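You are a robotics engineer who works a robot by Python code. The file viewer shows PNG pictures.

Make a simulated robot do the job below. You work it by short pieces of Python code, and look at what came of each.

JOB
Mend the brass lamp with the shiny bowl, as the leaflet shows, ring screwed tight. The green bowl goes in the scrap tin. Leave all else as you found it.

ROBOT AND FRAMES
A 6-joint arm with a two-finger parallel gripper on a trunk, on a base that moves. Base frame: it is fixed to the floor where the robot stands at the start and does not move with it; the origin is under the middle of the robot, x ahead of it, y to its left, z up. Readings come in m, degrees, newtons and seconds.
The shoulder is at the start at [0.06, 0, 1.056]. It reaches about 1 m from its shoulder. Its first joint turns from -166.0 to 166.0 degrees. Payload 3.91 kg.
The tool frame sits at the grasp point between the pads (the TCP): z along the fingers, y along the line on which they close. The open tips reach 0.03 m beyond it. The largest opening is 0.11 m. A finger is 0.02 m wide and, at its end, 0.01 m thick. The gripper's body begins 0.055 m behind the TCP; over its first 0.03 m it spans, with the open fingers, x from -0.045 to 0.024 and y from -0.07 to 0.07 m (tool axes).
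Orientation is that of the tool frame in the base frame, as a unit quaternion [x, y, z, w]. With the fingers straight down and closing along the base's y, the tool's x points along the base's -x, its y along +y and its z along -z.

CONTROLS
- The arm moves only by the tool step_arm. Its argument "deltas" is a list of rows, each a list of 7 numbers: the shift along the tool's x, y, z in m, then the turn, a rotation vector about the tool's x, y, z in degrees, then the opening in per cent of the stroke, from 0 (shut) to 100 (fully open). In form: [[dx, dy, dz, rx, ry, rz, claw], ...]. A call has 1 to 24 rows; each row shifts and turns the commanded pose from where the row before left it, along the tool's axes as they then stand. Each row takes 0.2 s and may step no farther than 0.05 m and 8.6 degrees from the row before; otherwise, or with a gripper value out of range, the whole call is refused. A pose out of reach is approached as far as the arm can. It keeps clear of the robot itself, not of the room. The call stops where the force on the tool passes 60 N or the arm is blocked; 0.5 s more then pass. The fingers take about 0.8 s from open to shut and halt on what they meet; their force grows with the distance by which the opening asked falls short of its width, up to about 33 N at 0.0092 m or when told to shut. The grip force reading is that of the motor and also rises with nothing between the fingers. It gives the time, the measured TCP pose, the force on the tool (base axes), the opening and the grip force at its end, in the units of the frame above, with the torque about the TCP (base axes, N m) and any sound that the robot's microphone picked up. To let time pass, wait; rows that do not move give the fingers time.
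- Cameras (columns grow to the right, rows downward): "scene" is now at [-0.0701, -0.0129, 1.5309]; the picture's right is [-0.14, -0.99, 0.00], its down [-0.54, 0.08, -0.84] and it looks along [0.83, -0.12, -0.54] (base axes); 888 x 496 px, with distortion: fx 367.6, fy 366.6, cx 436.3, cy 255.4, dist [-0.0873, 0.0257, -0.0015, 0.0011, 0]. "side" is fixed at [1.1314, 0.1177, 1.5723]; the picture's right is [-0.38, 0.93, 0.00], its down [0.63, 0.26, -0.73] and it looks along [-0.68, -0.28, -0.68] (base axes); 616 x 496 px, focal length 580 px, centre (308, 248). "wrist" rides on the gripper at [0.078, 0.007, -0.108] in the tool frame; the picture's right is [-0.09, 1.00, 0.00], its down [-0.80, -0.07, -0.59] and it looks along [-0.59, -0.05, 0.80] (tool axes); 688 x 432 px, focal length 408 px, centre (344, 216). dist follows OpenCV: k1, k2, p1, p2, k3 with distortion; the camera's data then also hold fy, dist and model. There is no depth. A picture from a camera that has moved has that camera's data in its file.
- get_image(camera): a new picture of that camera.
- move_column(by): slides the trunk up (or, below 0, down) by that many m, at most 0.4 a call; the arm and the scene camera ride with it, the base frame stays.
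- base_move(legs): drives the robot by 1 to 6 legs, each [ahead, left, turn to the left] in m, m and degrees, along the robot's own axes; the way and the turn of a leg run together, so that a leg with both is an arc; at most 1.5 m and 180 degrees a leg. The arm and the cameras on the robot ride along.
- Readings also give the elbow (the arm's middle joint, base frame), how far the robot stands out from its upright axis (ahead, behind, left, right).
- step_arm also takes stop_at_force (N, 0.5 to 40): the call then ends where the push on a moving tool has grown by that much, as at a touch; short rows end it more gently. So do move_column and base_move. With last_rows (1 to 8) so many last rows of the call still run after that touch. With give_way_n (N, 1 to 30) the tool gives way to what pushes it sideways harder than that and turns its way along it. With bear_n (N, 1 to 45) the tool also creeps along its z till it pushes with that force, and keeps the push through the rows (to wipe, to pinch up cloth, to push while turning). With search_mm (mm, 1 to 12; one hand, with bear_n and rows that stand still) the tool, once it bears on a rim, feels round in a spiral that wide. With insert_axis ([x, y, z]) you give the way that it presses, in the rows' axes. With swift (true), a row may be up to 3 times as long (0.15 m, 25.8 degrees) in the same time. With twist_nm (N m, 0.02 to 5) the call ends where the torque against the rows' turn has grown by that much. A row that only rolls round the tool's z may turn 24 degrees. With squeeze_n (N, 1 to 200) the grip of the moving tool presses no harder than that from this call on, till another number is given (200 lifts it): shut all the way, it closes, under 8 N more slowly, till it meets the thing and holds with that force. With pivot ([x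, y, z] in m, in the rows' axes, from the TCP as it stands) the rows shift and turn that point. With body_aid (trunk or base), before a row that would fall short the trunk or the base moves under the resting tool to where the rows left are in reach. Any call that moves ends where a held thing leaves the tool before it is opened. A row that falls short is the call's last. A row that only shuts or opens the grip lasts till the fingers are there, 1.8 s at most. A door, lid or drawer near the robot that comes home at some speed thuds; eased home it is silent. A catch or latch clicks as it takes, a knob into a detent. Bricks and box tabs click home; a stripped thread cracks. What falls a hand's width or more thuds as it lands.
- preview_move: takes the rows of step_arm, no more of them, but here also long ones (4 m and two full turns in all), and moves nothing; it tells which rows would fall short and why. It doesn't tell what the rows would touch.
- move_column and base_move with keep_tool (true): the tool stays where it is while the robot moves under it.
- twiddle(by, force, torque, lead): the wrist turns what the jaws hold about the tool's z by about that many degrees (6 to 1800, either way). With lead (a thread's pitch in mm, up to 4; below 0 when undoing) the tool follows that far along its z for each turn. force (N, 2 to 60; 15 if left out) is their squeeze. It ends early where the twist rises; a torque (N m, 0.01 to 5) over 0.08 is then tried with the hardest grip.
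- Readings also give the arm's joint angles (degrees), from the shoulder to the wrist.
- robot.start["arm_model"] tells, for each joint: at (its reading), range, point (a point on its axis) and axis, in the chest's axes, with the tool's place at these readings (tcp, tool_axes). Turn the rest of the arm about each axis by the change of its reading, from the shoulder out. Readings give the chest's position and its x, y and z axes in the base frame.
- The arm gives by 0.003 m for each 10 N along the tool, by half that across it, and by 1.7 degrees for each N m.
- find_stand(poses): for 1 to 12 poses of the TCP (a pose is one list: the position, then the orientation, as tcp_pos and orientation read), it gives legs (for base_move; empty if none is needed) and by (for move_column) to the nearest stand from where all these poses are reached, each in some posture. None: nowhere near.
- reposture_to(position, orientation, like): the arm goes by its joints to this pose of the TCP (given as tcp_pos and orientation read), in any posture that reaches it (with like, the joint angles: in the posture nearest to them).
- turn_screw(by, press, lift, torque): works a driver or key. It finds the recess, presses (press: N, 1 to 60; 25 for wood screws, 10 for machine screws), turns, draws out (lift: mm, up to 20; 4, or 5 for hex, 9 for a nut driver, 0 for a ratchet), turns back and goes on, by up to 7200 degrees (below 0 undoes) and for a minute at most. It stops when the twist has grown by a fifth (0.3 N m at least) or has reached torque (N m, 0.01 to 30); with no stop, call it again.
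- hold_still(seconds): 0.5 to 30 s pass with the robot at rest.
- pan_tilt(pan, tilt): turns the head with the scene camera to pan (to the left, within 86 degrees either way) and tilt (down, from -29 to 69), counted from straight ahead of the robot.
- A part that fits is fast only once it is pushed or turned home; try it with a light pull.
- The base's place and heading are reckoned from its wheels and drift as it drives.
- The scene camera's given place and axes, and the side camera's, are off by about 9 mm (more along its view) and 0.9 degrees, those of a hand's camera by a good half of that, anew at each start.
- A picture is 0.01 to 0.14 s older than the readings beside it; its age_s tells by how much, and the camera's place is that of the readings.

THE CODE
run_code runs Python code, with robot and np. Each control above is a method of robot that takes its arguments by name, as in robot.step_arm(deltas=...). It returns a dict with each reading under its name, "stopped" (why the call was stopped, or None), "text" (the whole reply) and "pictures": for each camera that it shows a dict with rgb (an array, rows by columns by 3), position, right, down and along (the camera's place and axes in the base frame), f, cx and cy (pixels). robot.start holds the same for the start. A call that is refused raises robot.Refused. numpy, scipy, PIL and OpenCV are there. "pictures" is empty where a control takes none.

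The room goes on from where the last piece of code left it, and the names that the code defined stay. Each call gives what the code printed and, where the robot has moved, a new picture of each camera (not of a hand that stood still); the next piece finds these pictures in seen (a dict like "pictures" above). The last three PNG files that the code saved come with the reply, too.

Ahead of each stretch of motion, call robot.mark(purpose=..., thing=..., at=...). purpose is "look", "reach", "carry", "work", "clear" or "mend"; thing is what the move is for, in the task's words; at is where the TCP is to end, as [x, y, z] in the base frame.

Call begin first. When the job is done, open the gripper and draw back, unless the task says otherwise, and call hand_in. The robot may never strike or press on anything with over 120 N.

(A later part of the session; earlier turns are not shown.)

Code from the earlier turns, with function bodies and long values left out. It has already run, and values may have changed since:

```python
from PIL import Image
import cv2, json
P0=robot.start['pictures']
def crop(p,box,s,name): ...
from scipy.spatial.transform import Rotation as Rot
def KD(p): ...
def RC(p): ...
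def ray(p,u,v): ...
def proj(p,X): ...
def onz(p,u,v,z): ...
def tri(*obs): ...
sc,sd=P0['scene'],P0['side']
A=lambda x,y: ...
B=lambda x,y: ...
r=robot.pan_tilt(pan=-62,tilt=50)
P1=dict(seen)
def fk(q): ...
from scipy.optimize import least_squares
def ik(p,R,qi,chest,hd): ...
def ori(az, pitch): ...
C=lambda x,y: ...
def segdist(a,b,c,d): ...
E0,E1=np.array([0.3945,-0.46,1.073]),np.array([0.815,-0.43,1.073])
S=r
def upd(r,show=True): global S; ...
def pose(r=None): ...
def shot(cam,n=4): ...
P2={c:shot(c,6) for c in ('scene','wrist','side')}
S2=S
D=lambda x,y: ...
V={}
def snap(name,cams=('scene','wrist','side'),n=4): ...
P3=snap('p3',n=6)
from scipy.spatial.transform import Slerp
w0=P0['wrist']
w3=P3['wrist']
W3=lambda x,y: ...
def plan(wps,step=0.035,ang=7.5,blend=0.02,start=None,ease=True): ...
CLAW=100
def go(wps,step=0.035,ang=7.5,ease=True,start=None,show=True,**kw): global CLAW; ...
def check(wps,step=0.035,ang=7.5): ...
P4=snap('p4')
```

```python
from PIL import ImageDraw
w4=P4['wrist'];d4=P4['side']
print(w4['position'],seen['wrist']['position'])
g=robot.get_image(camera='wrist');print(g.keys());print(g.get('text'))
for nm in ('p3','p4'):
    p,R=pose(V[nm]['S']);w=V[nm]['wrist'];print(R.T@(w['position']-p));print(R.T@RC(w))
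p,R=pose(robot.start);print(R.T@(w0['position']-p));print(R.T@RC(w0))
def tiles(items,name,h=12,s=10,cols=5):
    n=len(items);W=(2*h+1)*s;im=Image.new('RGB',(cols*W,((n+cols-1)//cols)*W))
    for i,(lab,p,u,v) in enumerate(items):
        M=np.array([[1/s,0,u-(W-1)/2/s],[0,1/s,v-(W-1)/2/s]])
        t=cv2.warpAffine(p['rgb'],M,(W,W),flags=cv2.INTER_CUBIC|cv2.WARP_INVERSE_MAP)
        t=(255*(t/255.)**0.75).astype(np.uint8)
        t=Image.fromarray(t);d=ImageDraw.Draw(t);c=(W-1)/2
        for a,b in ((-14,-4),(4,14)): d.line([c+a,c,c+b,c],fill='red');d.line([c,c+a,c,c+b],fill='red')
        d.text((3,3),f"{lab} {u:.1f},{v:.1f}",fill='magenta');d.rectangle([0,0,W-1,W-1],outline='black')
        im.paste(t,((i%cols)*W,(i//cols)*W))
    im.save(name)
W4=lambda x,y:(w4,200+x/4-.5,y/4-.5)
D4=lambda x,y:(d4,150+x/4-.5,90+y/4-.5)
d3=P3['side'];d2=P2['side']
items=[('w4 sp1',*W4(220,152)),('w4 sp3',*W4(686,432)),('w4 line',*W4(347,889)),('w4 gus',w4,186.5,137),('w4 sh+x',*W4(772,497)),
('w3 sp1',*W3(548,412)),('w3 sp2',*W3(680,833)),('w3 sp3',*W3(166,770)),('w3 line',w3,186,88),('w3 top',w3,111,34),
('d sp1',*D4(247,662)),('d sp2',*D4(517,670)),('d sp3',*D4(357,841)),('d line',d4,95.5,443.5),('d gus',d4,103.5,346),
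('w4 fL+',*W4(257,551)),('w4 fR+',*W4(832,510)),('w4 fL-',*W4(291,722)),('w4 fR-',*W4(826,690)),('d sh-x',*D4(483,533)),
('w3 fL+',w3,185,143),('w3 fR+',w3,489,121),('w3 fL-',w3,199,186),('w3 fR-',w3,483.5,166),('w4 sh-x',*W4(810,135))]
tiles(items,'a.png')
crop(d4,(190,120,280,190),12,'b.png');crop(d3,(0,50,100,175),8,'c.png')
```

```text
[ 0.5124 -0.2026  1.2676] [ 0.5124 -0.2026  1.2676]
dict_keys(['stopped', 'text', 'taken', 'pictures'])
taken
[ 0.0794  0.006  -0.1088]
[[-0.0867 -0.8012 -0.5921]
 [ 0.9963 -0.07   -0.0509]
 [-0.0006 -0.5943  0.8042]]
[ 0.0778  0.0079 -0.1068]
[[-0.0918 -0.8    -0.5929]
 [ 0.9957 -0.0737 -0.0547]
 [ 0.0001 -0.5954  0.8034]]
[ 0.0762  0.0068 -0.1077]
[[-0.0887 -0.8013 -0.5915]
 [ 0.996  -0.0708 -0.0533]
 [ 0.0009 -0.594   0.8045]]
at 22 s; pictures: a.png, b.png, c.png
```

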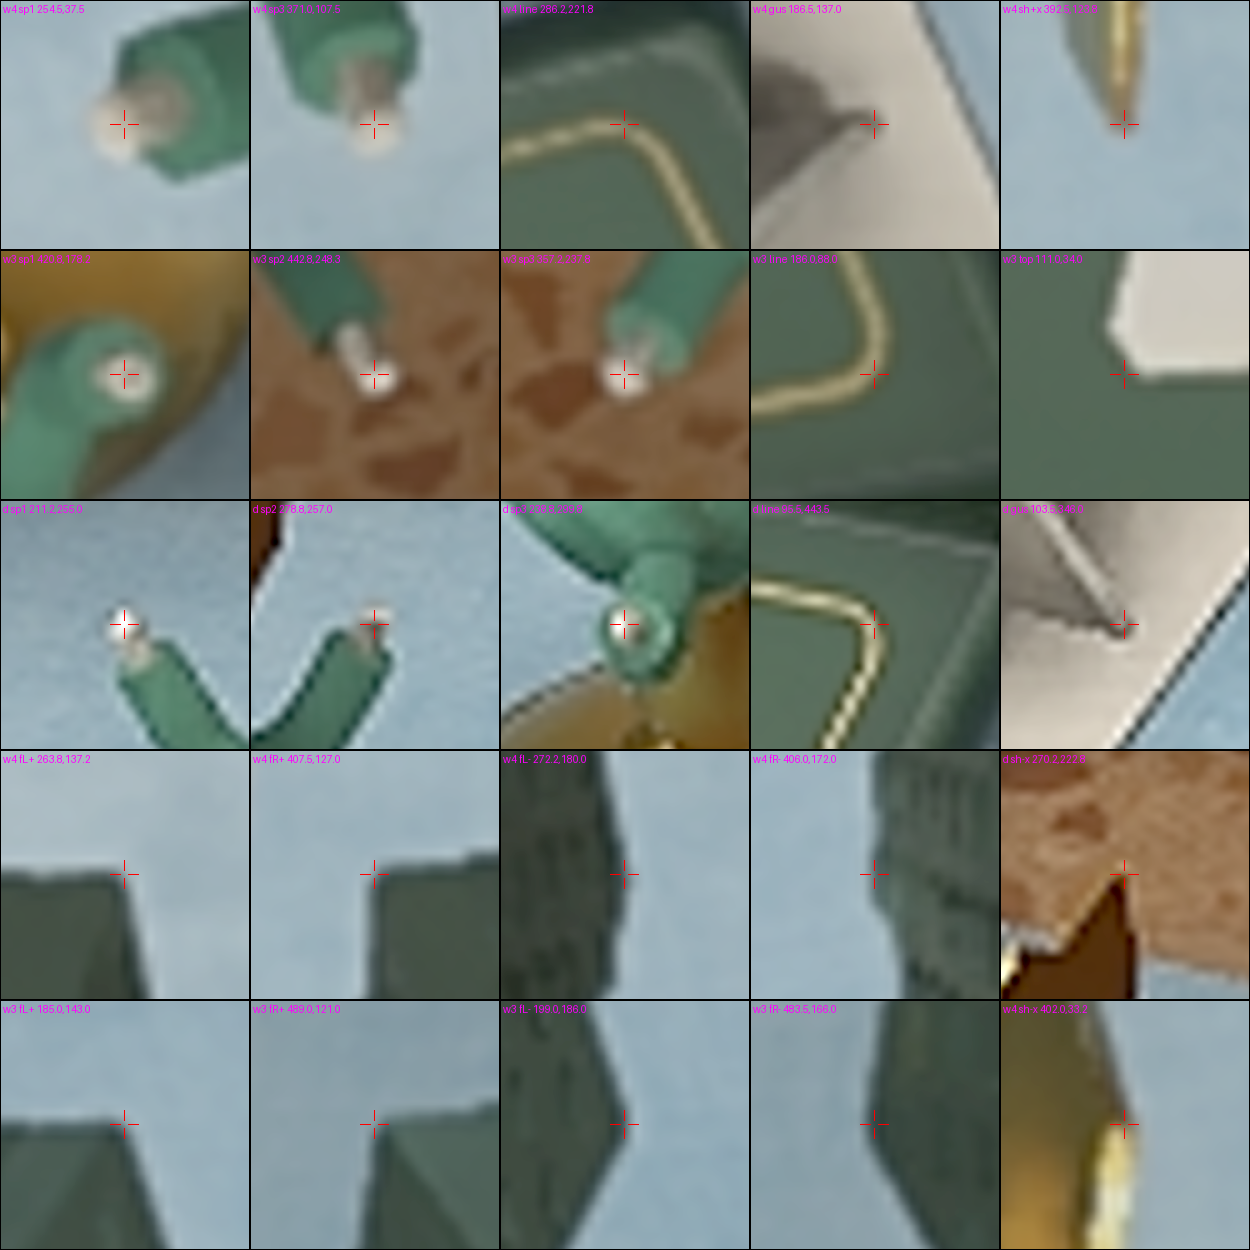

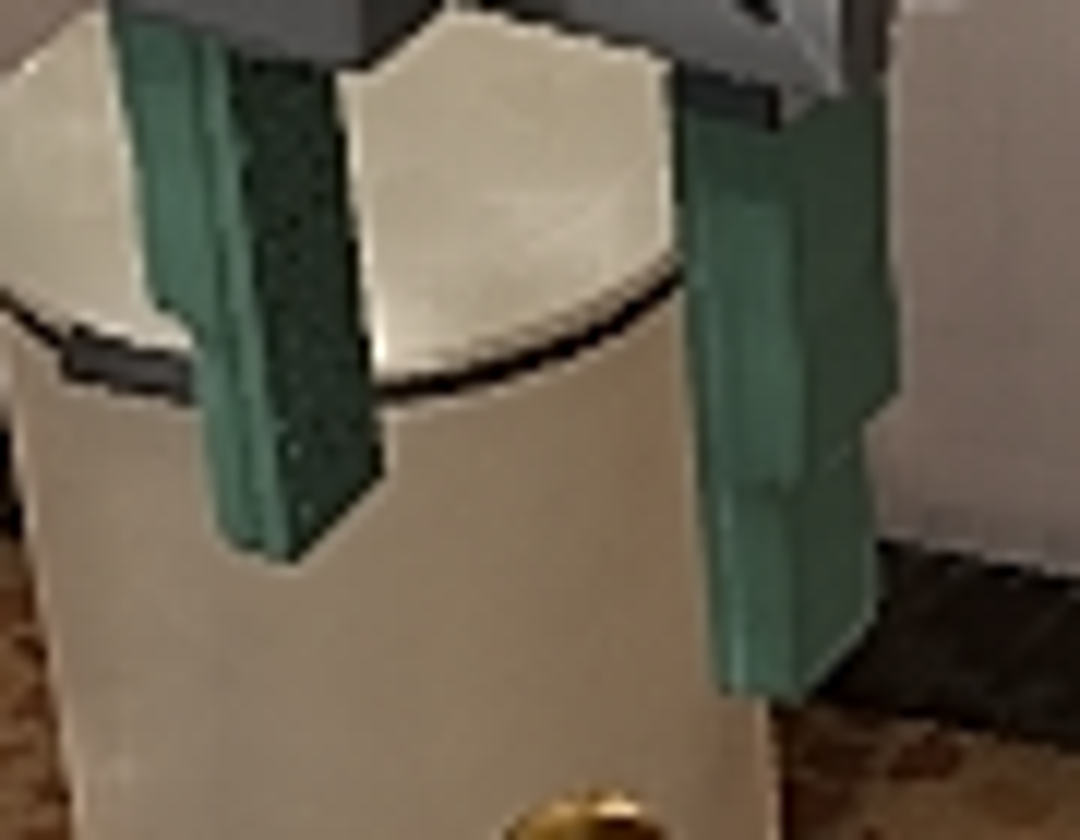

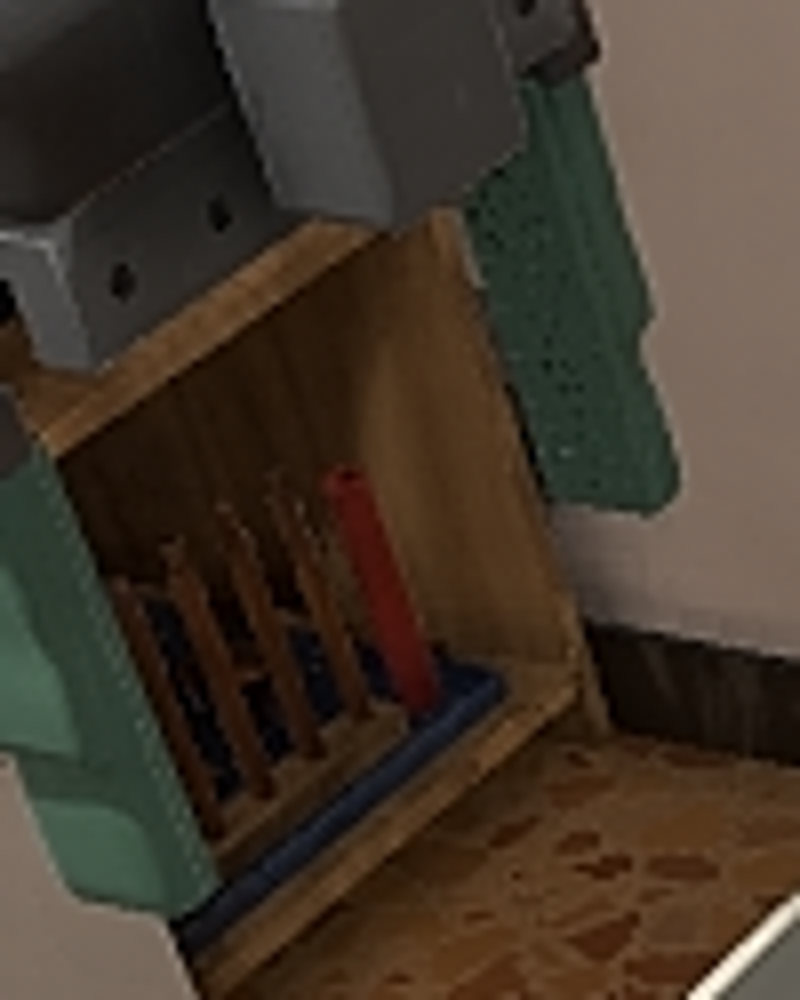

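```python
Rc0=np.array([[-0.0887,-0.8013,-0.5915],[0.996,-0.0708,-0.0533],[0.0,-0.594,0.8045]]);Rc0=Rot.from_matrix(Rc0).as_matrix();tc0=np.array([0.078,0.007,-0.108])
def three(Sx,w):
    p,R=pose(Sx);Rw=RC(w)@Rc0.T;pc=w['position']-Rw@tc0
    a,b,_=fk(np.array(Sx['joint angles']));CA=np.array(Sx['chest axes']).T;pf=CA@a+Sx['chest position']
    print(p,'cam',((pc-p)*1e3).round(1),Rot.from_matrix(Rw@R.T).as_rotvec(degrees=True).round(2),'fk',((pf-p)*1e3).round(1),Rot.from_matrix(CA@b@R.T).as_rotvec(degrees=True).round(2),Sx['chest position'],Sx['chest axes'][0])
three(robot.start,w0);three(r,P1['wrist']);three(S2,P2['wrist']);three(V['p3']['S'],w3);three(V['p4']['S'],w4)
# observations: (view, cam, point, u, v, sigma); points 'fL+' etc. are fingertip corners (L = tool -y, + = tool +x)
OB=[]
def ob(v,c,n,u,w,s=0.5): OB.append((v,c,n,u,w,s))
for n,u,v in [('sp1',254.0,38.2),('sp3',371.0,108.2),('line',286.5,222.3),('gus',186.5,136.8),('fL+',263.8,137.3),('fR+',407.4,126.9)]: ob('p4','wrist',n,u,v)
ob('p4','wrist','fL-',272.4,180.5,1);ob('p4','wrist','fR-',405.7,172.5,1.5);ob('p4','wrist','sh-x',402.2,33.8,1)
for n,u,v in [('sp1',421.4,178.1),('sp2',443,248.3),('sp3',357.2,237.8),('line',185.7,87.6),('fL+',185,143),('fR+',489,121)]: ob('p3','wrist',n,u,v)
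ob('p3','wrist','fL-',199.3,186.7,.7);ob('p3','wrist','fR-',483,166.8,.7)
for n,u,v in [('sp1',211.2,255.2),('sp2',279,256.6),('sp3',238.9,299.7),('line',95.5,443.5),('gus',103.5,346.5),('sh-x',270,222.6)]: ob('p4','side',n,u,v)
for n,x,y in [('fL-',290,565),('fL+',383,474),('fR-',718,692)]: ob('p4','side',n,190+x/12-.5,120+y/12-.5,.7)
for n,x,y in [('fR+',548,503),('fL-',217,890),('fL+',182,917)][:1]: ob('p3','side',n,x/8-.5,50+y/8-.5,1)
PTS={'sp1':[0.587,-0.2736,0.942],'sp2':[0.5488,-0.1743,0.941],'sp3':[0.6537,-0.191,0.942],'line':[0.86,-0.32,0.81],'gus':[0.74,-0.41,0.81],'sh-x':[0.575,-0.175,1.05]}
CAL={}
def fpt(n,op,fw=0.01,fz=0.03,fo=0.): return np.array([fw if n[2]=='+' else -fw,(op/2+fo)*(-1 if n[1]=='L' else 1),fz])
def tpose0(v):
    p,R=pose(V[v]['S']);w=V[v]['wrist'];Rw=Rot.from_matrix(RC(w)@Rc0.T).as_matrix();pc=w['position']-Rw@tc0
    return p+WC*(pc-p),Rot.from_rotvec(WC*Rot.from_matrix(Rw@R.T).as_rotvec()).as_matrix()@R
WC=0.3
def mk(p,pos,R):
    q=dict(p);q['position']=pos;q['right'],q['down'],q['along']=R.T;return q
rv=lambda x:Rot.from_rotvec(np.radians(x)).as_matrix()
def BA(verbose=True):
    views=sorted({o[0] for o in OB});names=sorted({o[2] for o in OB if o[2][0]!='f'});T0={v:tpose0(v) for v in views}
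    def un(x):
        he,sd_,fg=x[:6],x[6:12],x[12:15];k=15;T={}
        for v in views: T[v]=(T0[v][0]+x[k:k+3]*1e-3,rv(x[k+3:k+6])@T0[v][1]);k+=6
        X={n:np.array(PTS[n])+x[k+3*i:k+3*i+3]*1e-3 for i,n in enumerate(names)}
        return tc0+he[:3]*1e-3,Rc0@rv(he[3:]),mk(sd,sd['position']+sd_[:3]*1e-3,Rot.from_matrix(RC(sd)).as_matrix()@rv(sd_[3:])),fg*1e-3,T,X
    def f(x,raw=False):
        tc,Rc,sdc,fg,T,X=un(x);res=[]
        for v,c,n,u,w,s in OB:
            p,R=T[v];cam=sdc if c=='side' else mk(w0,p+R@tc,R@Rc)
            Xp=p+R@fpt(n,V[v]['S']['opening'],.01+fg[0],.03+fg[1],fg[2]) if n[0]=='f' else X[n]
            Xc=(Xp-cam['position'])@RC(cam)
            res.append((Xc[:2]/Xc[2]*cam['f']+[cam['cx']-.5,cam['cy']-.5]-[u,w])/(1 if raw else s))
        if raw: return res
        nv=len(views)
        return np.r_[np.ravel(res),x[:3]/3.5,x[3:6]/.4,x[6:9]/15,x[9:12]/1.,x[12:15]/[.6,.6,.6],x[15:15+6*nv]/np.tile([.7,.7,.7,.1,.1,.1],nv),x[15+6*nv:]/300]
    s=least_squares(f,np.zeros(15+6*len(views)+3*len(names)))
    sg=np.sqrt(np.diag(np.linalg.inv(s.jac.T@s.jac)));tc,Rc,sdc,fg,T,X=un(s.x)
    sdc['cx']-=.5;sdc['cy']-=.5
    CAL.update(tc=tc,Rc=Rc,side=sdc,T=T,X=X,fg=fg)
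    if verbose:
        print('cost',s.cost,'n',len(OB));print('he',s.x[:6].round(2),sg[:6].round(2));print('side',s.x[6:12].round(2),sg[6:12].round(2));print('fg',s.x[12:15].round(2))
        k=15+6*len(views)
        for i,v in enumerate(views): print(v,s.x[15+6*i:21+6*i].round(2))
        for i,n in enumerate(names): print(n,X[n],sg[k+3*i:k+3*i+3].round(1))
        for o,e in zip(OB,f(s.x,True)):
            if np.abs(e).max()>1.0: print('  res',o[:3],e.round(1))
BA()
print(np.mean([CAL['X'][n] for n in ('sp1','sp2','sp3')],0))
```

```text
[0.4622 0.1994 1.0817] cam [ 1.8 -0.2 -0.3] [-0.03  0.   -0.  ] fk [ 0.3 -1.   1.9] [ 0.06 -0.09 -0.  ] [0.0014, 0.0001, 1.0568] [1.0, 0.0, -0.0007]
[0.4624 0.1991 1.0817] cam [ 1.7 -0.2 -0.3] [ 0.05 -0.08  0.  ] fk [-0.1 -0.9  1.1] [ 0.06 -0.04 -0.  ] [0.0014, 0.0001, 1.0568] [1.0, 0.0, -0.0007]
[ 0.2968 -0.5099  1.2081] cam [ 0.5 -1.1 -0.7] [0.   0.04 0.04] fk [ 2.5 -0.5 -0.7] [ 0.01  0.02 -0.02] [0.5404, -0.9488, 1.1201] [-0.0971, 0.9953, -0.0006]
[ 0.6757 -0.4238  1.2076] cam [ 0.9 -1.2  0.8] [0.02 0.06 0.12] fk [ 1.6 -1.5  1.5] [0.07 0.04 0.  ] [0.9173, -0.8646, 1.1215] [-0.0947, 0.9955, -0.0009]
[ 0.5905 -0.2133  1.1613] cam [ 0.4  0.7 -1.1] [ 0.01 -0.11 -0.18] fk [1.  1.8 0.5] [ 0.05  0.02 -0.2 ] [0.9143, -0.8637, 1.1213] [-0.0947, 0.9955, -0.0016]
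cost 8.202227862903065 n 27
he [-4.24 -0.13  0.2  -0.23  0.85 -0.31] [0.56 0.46 0.88 0.2  0.15 0.1 ]
side [-7.2  -4.93 -3.73 -0.09 -0.35 -0.32] [5.67 4.26 4.97 0.4  0.34 0.22]
fg [-0.48 -0.01  0.81]
p3 [ 0.07 -0.15 -0.29 -0.03  0.03 -0.02]
p4 [-0.06  0.16  0.3   0.01 -0.04  0.02]
gus [ 0.7194 -0.4169  0.8072] [1.3 1.8 3.9]
line [ 0.8642 -0.32    0.81  ] [1.5 1.2 3.4]
sh-x [ 0.5735 -0.1761  1.0368] [0.9 0.9 1.4]
sp1 [ 0.5861 -0.2752  0.9473] [0.8 0.8 1.9]
sp2 [ 0.5469 -0.1773  0.9467] [1.2 1.2 2.2]
sp3 [ 0.6506 -0.1927  0.947 ] [0.8 0.9 1.9]
[ 0.5945 -0.2151  0.947 ]
at 22 s; pictures: none, as the robot has not moved
```

```python
def wcam(v):
    p,R=CAL['T'][v] if v in CAL['T'] else tpose0(v)
    c=mk(V[v]['wrist'],p+R@CAL['tc'],R@CAL['Rc']);c['cx']=343.5;c['cy']=215.5;return c
def scam(v):
    c=dict(CAL['side']);c['rgb']=V[v]['side']['rgb'];return c
LX=np.array([0.5945,-0.2151])
def axisz(cam,u,v,c=None):
    c=LX if c is None else c
    o,d=ray(cam,u,v);t=(c-o[:2])@d[:2]/(d[:2]@d[:2]);X=o+t*d;e=X[:2]-c
    return round(X[2],4),round((d[0]*e[1]-d[1]*e[0])/np.linalg.norm(d[:2]),4)
def circ(c,z,r,n=60):
    a=np.linspace(0,2*np.pi,n);return np.c_[c[0]+r*np.cos(a),c[1]+r*np.sin(a),np.full(n,z)]
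def vcirc(c,z,r,az,off=0,n=60):
    a=np.linspace(0,2*np.pi,n);h=np.array([np.cos(np.radians(az)),np.sin(np.radians(az)),0]);nn=np.array([-h[1],h[0],0])
    return np.array([c[0],c[1],z])+off*nn+r*np.cos(a)[:,None]*h+r*np.sin(a)[:,None]*[0,0,1]
def over(cam,curves,box,s,name=None,gam=0.8):
    im=Image.fromarray((255*(cam['rgb']/255.)**gam).astype(np.uint8)).crop(box);im=im.resize((int(im.width*s),int(im.height*s)),Image.BICUBIC);d=ImageDraw.Draw(im)
    cols=['red','cyan','magenta','lime','blue','white']
    for i,cv in enumerate(curves):
        uv=(proj(cam,cv)+.5-box[:2])*s
        for u,v in uv: d.ellipse([u-1.2,v-1.2,u+1.2,v+1.2],fill=cols[i%6])
    if name: im.save(name)
    return im
def hcat(ims,name):
    o=Image.new('RGB',(sum(i.width for i in ims),max(i.height for i in ims)));x=0
    for i in ims:o.paste(i,(x,0));x+=i.width
    o.save(name)
cs=scam('p4');cw=wcam('p4');cw3=wcam('p3')
for n,(x,y) in dict(ringc=(345,448),nutL=(318,517),nutR=(387,514),slL=(327,594),slR=(393,594),lidL=(312,722),lidR=(436,722),bL=(304,762),bR=(454,762),footL=(252,962),footR=(548,962)).items(): print(n,axisz(cs,*D4(x,y)[1:]))
for n,(x,y) in dict(nutL=(448,355),nutR=(625,355),slL=(466,255),slR=(622,255),lidL=(419,150),lidR=(667,150),bL=(396,130),bR=(692,130)).items(): print('w',n,axisz(cw,*W4(x,y)[1:]))
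over(cs,[],(205,180,290,315),9,'a.png')
```

```text
ringc (np.float64(1.078), np.float64(0.0))
nutL (np.float64(1.0492), np.float64(0.0118))
nutR (np.float64(1.0474), np.float64(-0.012))
slL (np.float64(1.0133), np.float64(0.0119))
slR (np.float64(1.01), np.float64(-0.0114))
lidL (np.float64(0.9509), np.float64(0.0231))
lidR (np.float64(0.9436), np.float64(-0.023))
bL (np.float64(0.9305), np.float64(0.0281))
bR (np.float64(0.9213), np.float64(-0.0286))
footL (np.float64(0.8223), np.float64(0.0602))
footR (np.float64(0.7991), np.float64(-0.0617))
w nutL (np.float64(1.055), np.float64(-0.0124))
w nutR (np.float64(1.052), np.float64(0.0115))
w slL (np.float64(1.0109), np.float64(-0.0119))
w slR (np.float64(1.0088), np.float64(0.0125))
w lidL (np.float64(0.9684), np.float64(-0.0228))
w lidR (np.float64(0.9615), np.float64(0.0226))
w bL (np.float64(0.9678), np.float64(-0.0275))
w bR (np.float64(0.9605), np.float64(0.0276))
at 22 s; pictures: a.png
```

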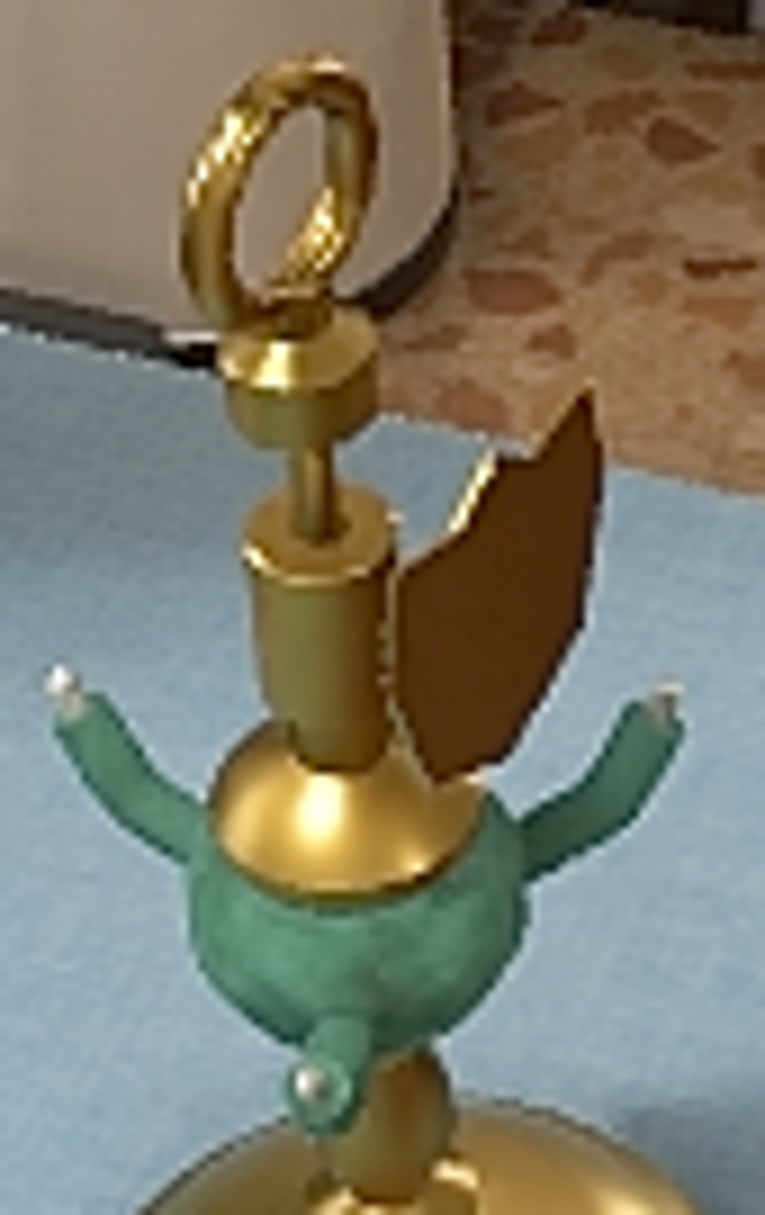

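```python
def lampmodel(c=None,az=179):
    c=LX if c is None else c
    return [vcirc(c,1.078,0.0195,az),circ(c,1.0485,0.012,40),circ(c,1.0375,0.012,40),circ(c,1.0115,0.012,40),circ(c,0.9815,0.012,40),circ(c,0.947,0.023),circ(c,0.9635,0.009,30),circ(c,0.925,0.028),circ(c,0.808,0.061,90)]
m=lampmodel()
hcat([over(cs,m,(205,180,295,365),6),over(cw,m,(285,0,385,165),6.7)],'a.png')
over(cw3,m,(330,110,470,280),6,'b.png')
```

```text
at 22 s; pictures: a.png, b.png
```

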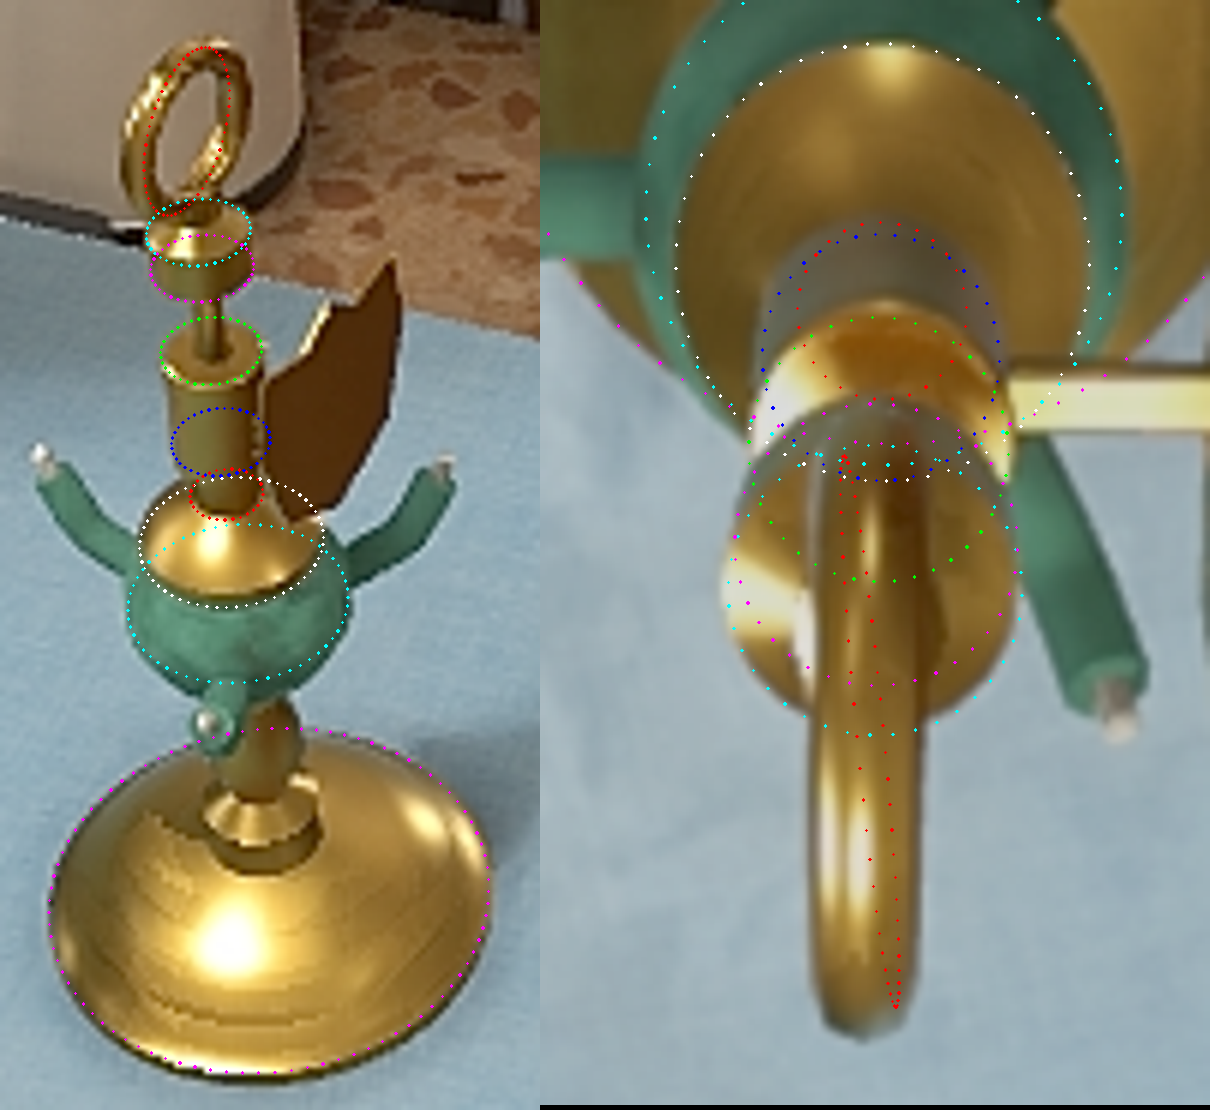

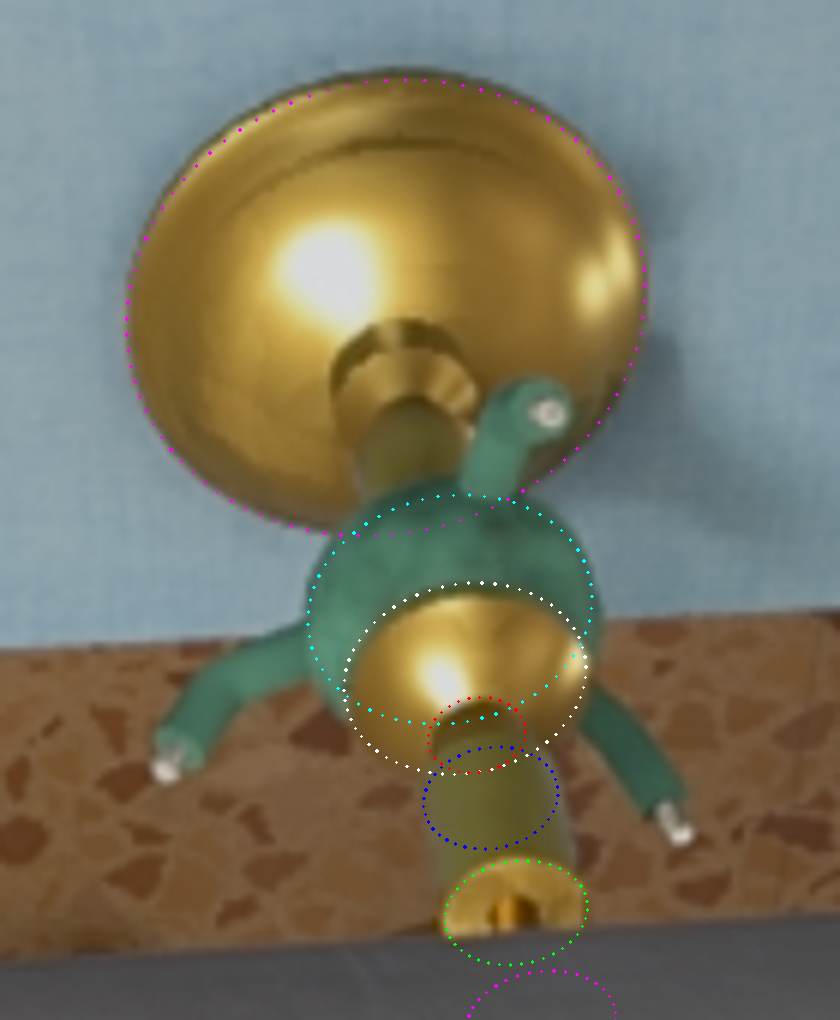

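```python
m=[vcirc(LX,1.078,0.0188,172),vcirc(LX,1.078,0.0222,172,0),vcirc(LX,1.078,0.0188,172,0.0034),vcirc(LX,1.078,0.0188,172,-0.0034)]
hcat([over(cs,m[:1],(215,180,260,240),14),over(cw,m,(305,50,365,165),7.3)],'a.png')
```

```text
at 22 s; pictures: a.png
```

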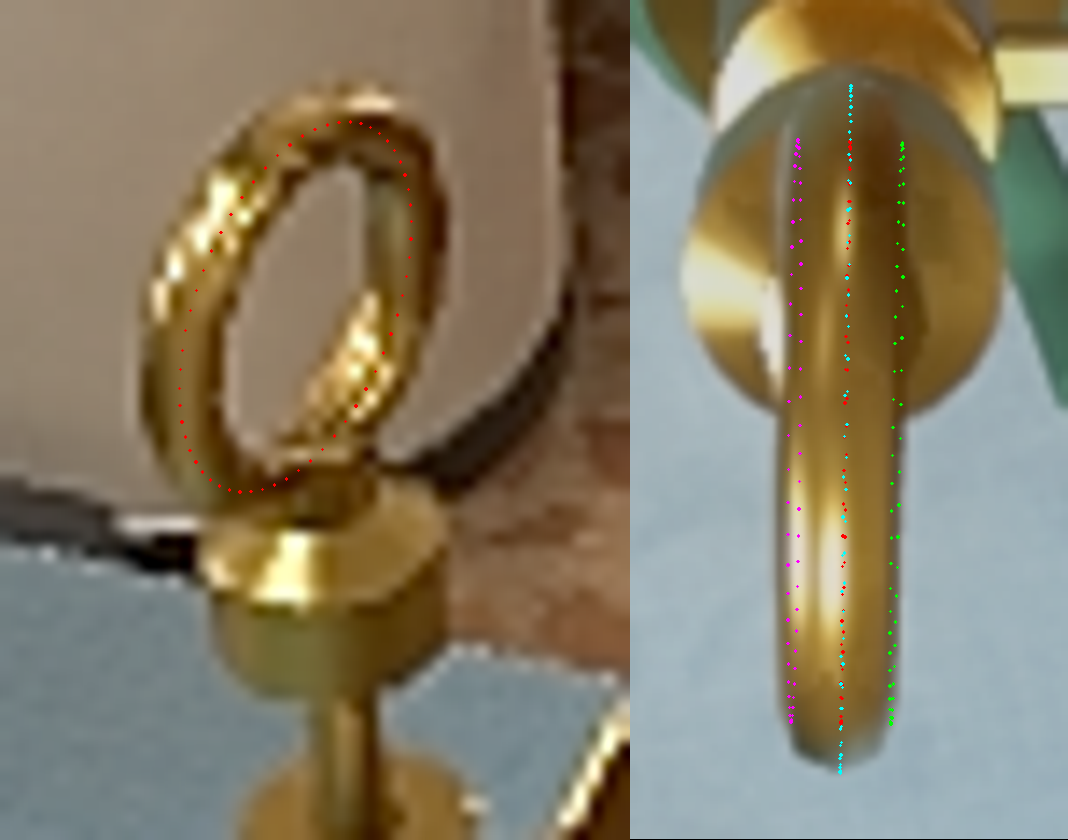

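```python
robot.mark(purpose="reach",thing="the lamp's ring",at=[0.5943,-0.2151,1.0895])
go([([0.5943,-0.2151,1.135],ori(172,90),35),([0.5943,-0.2151,1.0895],ori(172,90),22)],step=0.02,start=tpose0('p4'))
P5=snap('p5',('wrist','side'))
three(S,P5['wrist'])
m=lampmodel(az=172)[:4]
hcat([over(scam('p5'),m,(195,150,285,270),7),over(wcam('p5'),m,(250,50,440,290),3.5)],'a.png')
```

```text
{'time': 23.2, 'tcp_pos': [0.5939, -0.2136, 1.0876], 'force': [-0.1, -0.5, -1.3], 'wrist_torque': [-0.01, 0.01, 0.0], 'opening': 0.0258, 'grip_force': 0.0, 'joint angles': [-28.0, 54.5, 0.0, 46.2, 0.4, 79.1, 131.2], 'stopped': None}
  >> joints allow a turn about the tool's z of: [40.0, -300.0]
rows 6 err mm [-0.4  1.5 -1.9] deg [-0.09  0.35  0.32]
[ 0.5939 -0.2136  1.0876] cam [1.1 0.2 1.1] [-0.06 -0.04 -0.12] fk [1.6 0.  2. ] [-0.01  0.06 -0.16] [0.9143, -0.8637, 1.1213] [-0.0947, 0.9955, -0.0017]
at 23 s; pictures: scene, wrist, side, a.png
```

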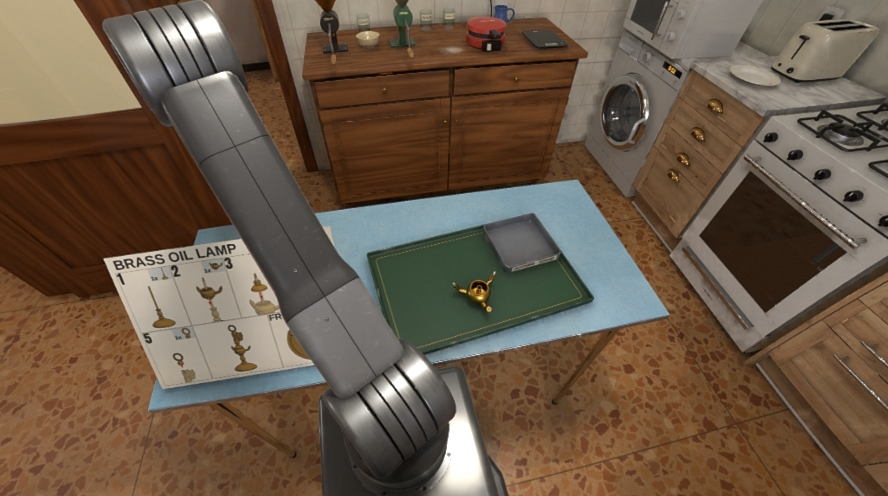

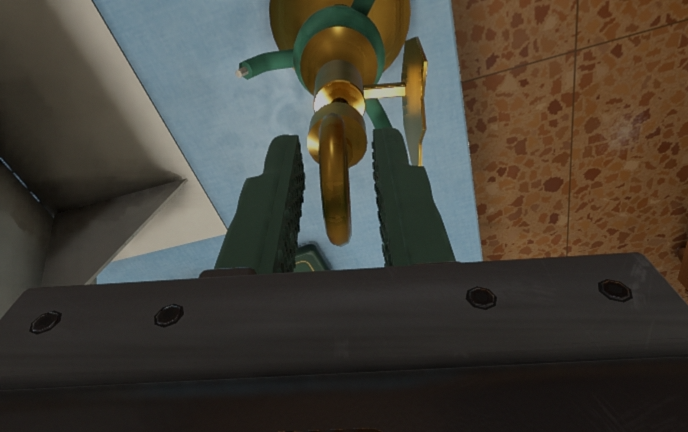

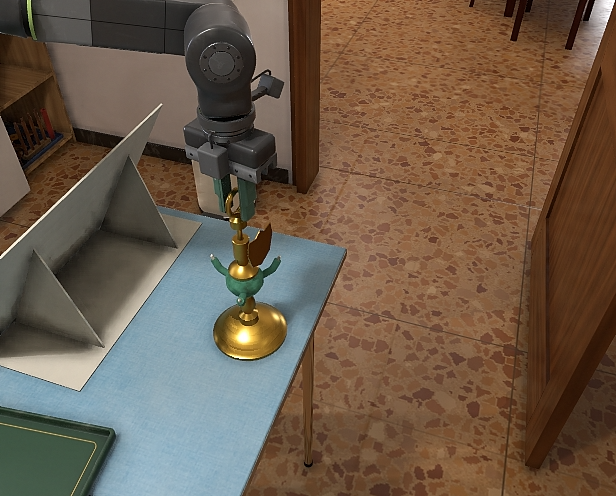

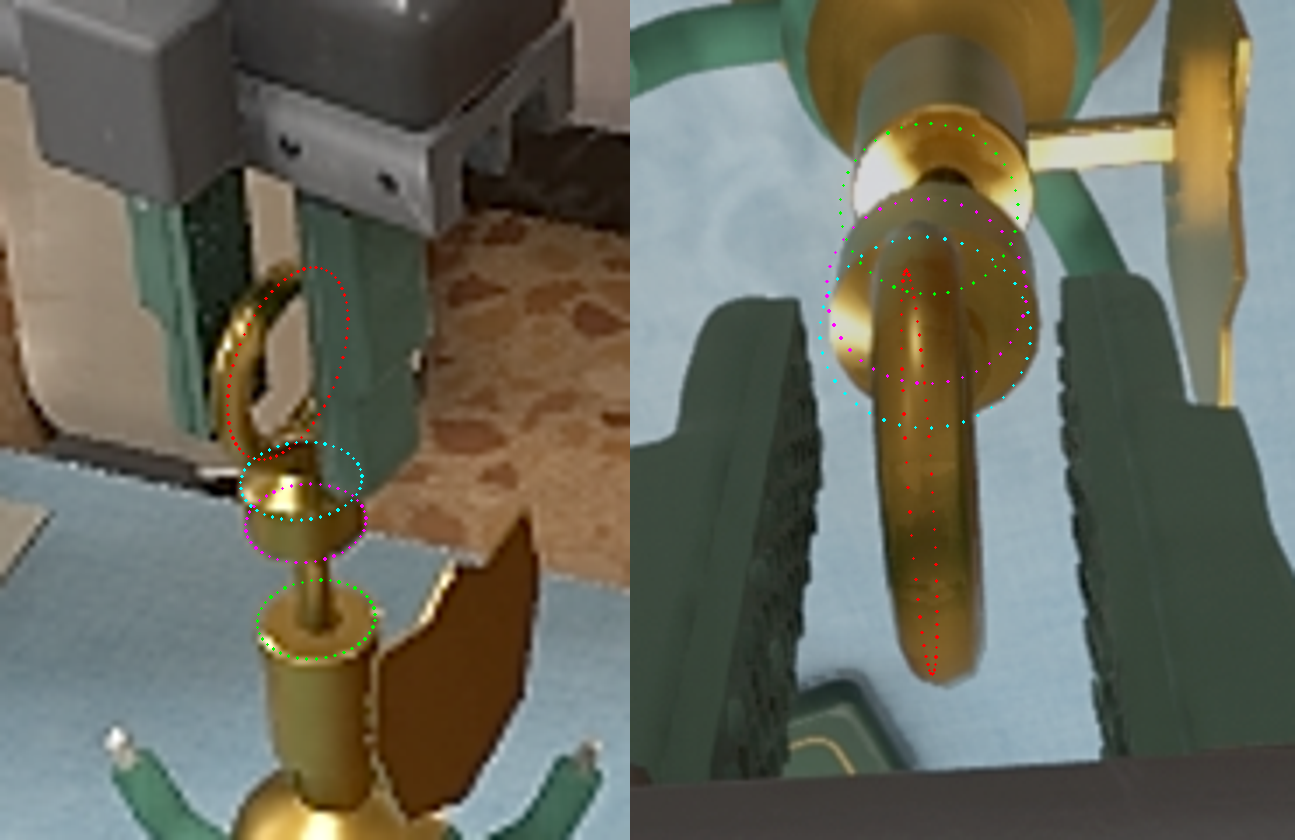

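```python
w5=P5['wrist'];d5=P5['side']
def fkpose(Sx):
    a,b,_=fk(np.array(Sx['joint angles']));CA=Rot.from_matrix(np.array(Sx['chest axes']).T).as_matrix()
    return CA@a+Sx['chest position'],Rot.from_matrix(CA@b).as_matrix()
def best(Sx,w=None):
    E=[pose(Sx),fkpose(Sx)]
    E[1]=(E[1][0]-FKB,E[1][1])
    if w is not None:
        Rw=Rot.from_matrix(RC(w)@Rc0.T).as_matrix();E.append((w['position']-Rw@tc0,Rw))
    return np.mean([e[0] for e in E],0),Rot.from_matrix([e[1] for e in E]).mean().as_matrix()
FKB=np.array([0.001,0,0.001])
def tpose0(v): return best(V[v]['S'],V[v]['wrist'])
items=[('w5 sp1',w5,241,73.5),('w5 gus',w5,184,179),('w5 fL+',w5,297.5,134.8),('w5 fR+',w5,373,129),('w5 sh-x',w5,426.5,61),
('w5 line',w5,304,260),('d5 s1',d5,195+291/7-.5,150+147/7-.5),('d5 s2',d5,195+388/7-.5,150+181/7-.5),('d4 s1',*D4(348,106)),('d4 s2',*D4(411,121)),('d4 s3',*D4(142,54)),('d5 s3',d5,191.5,154.5),('d3 s3',d3,121/8-.5,50+283/8-.5),('d3 s4',d3,219/8-.5,50+214/8-.5)]
tiles(items,'a.png')
crop(w5,(295,70,385,180),10,'b.png');crop(d5,(205,170,265,235),15,'c.png')
```

```text
at 23 s; pictures: a.png, b.png, c.png
```

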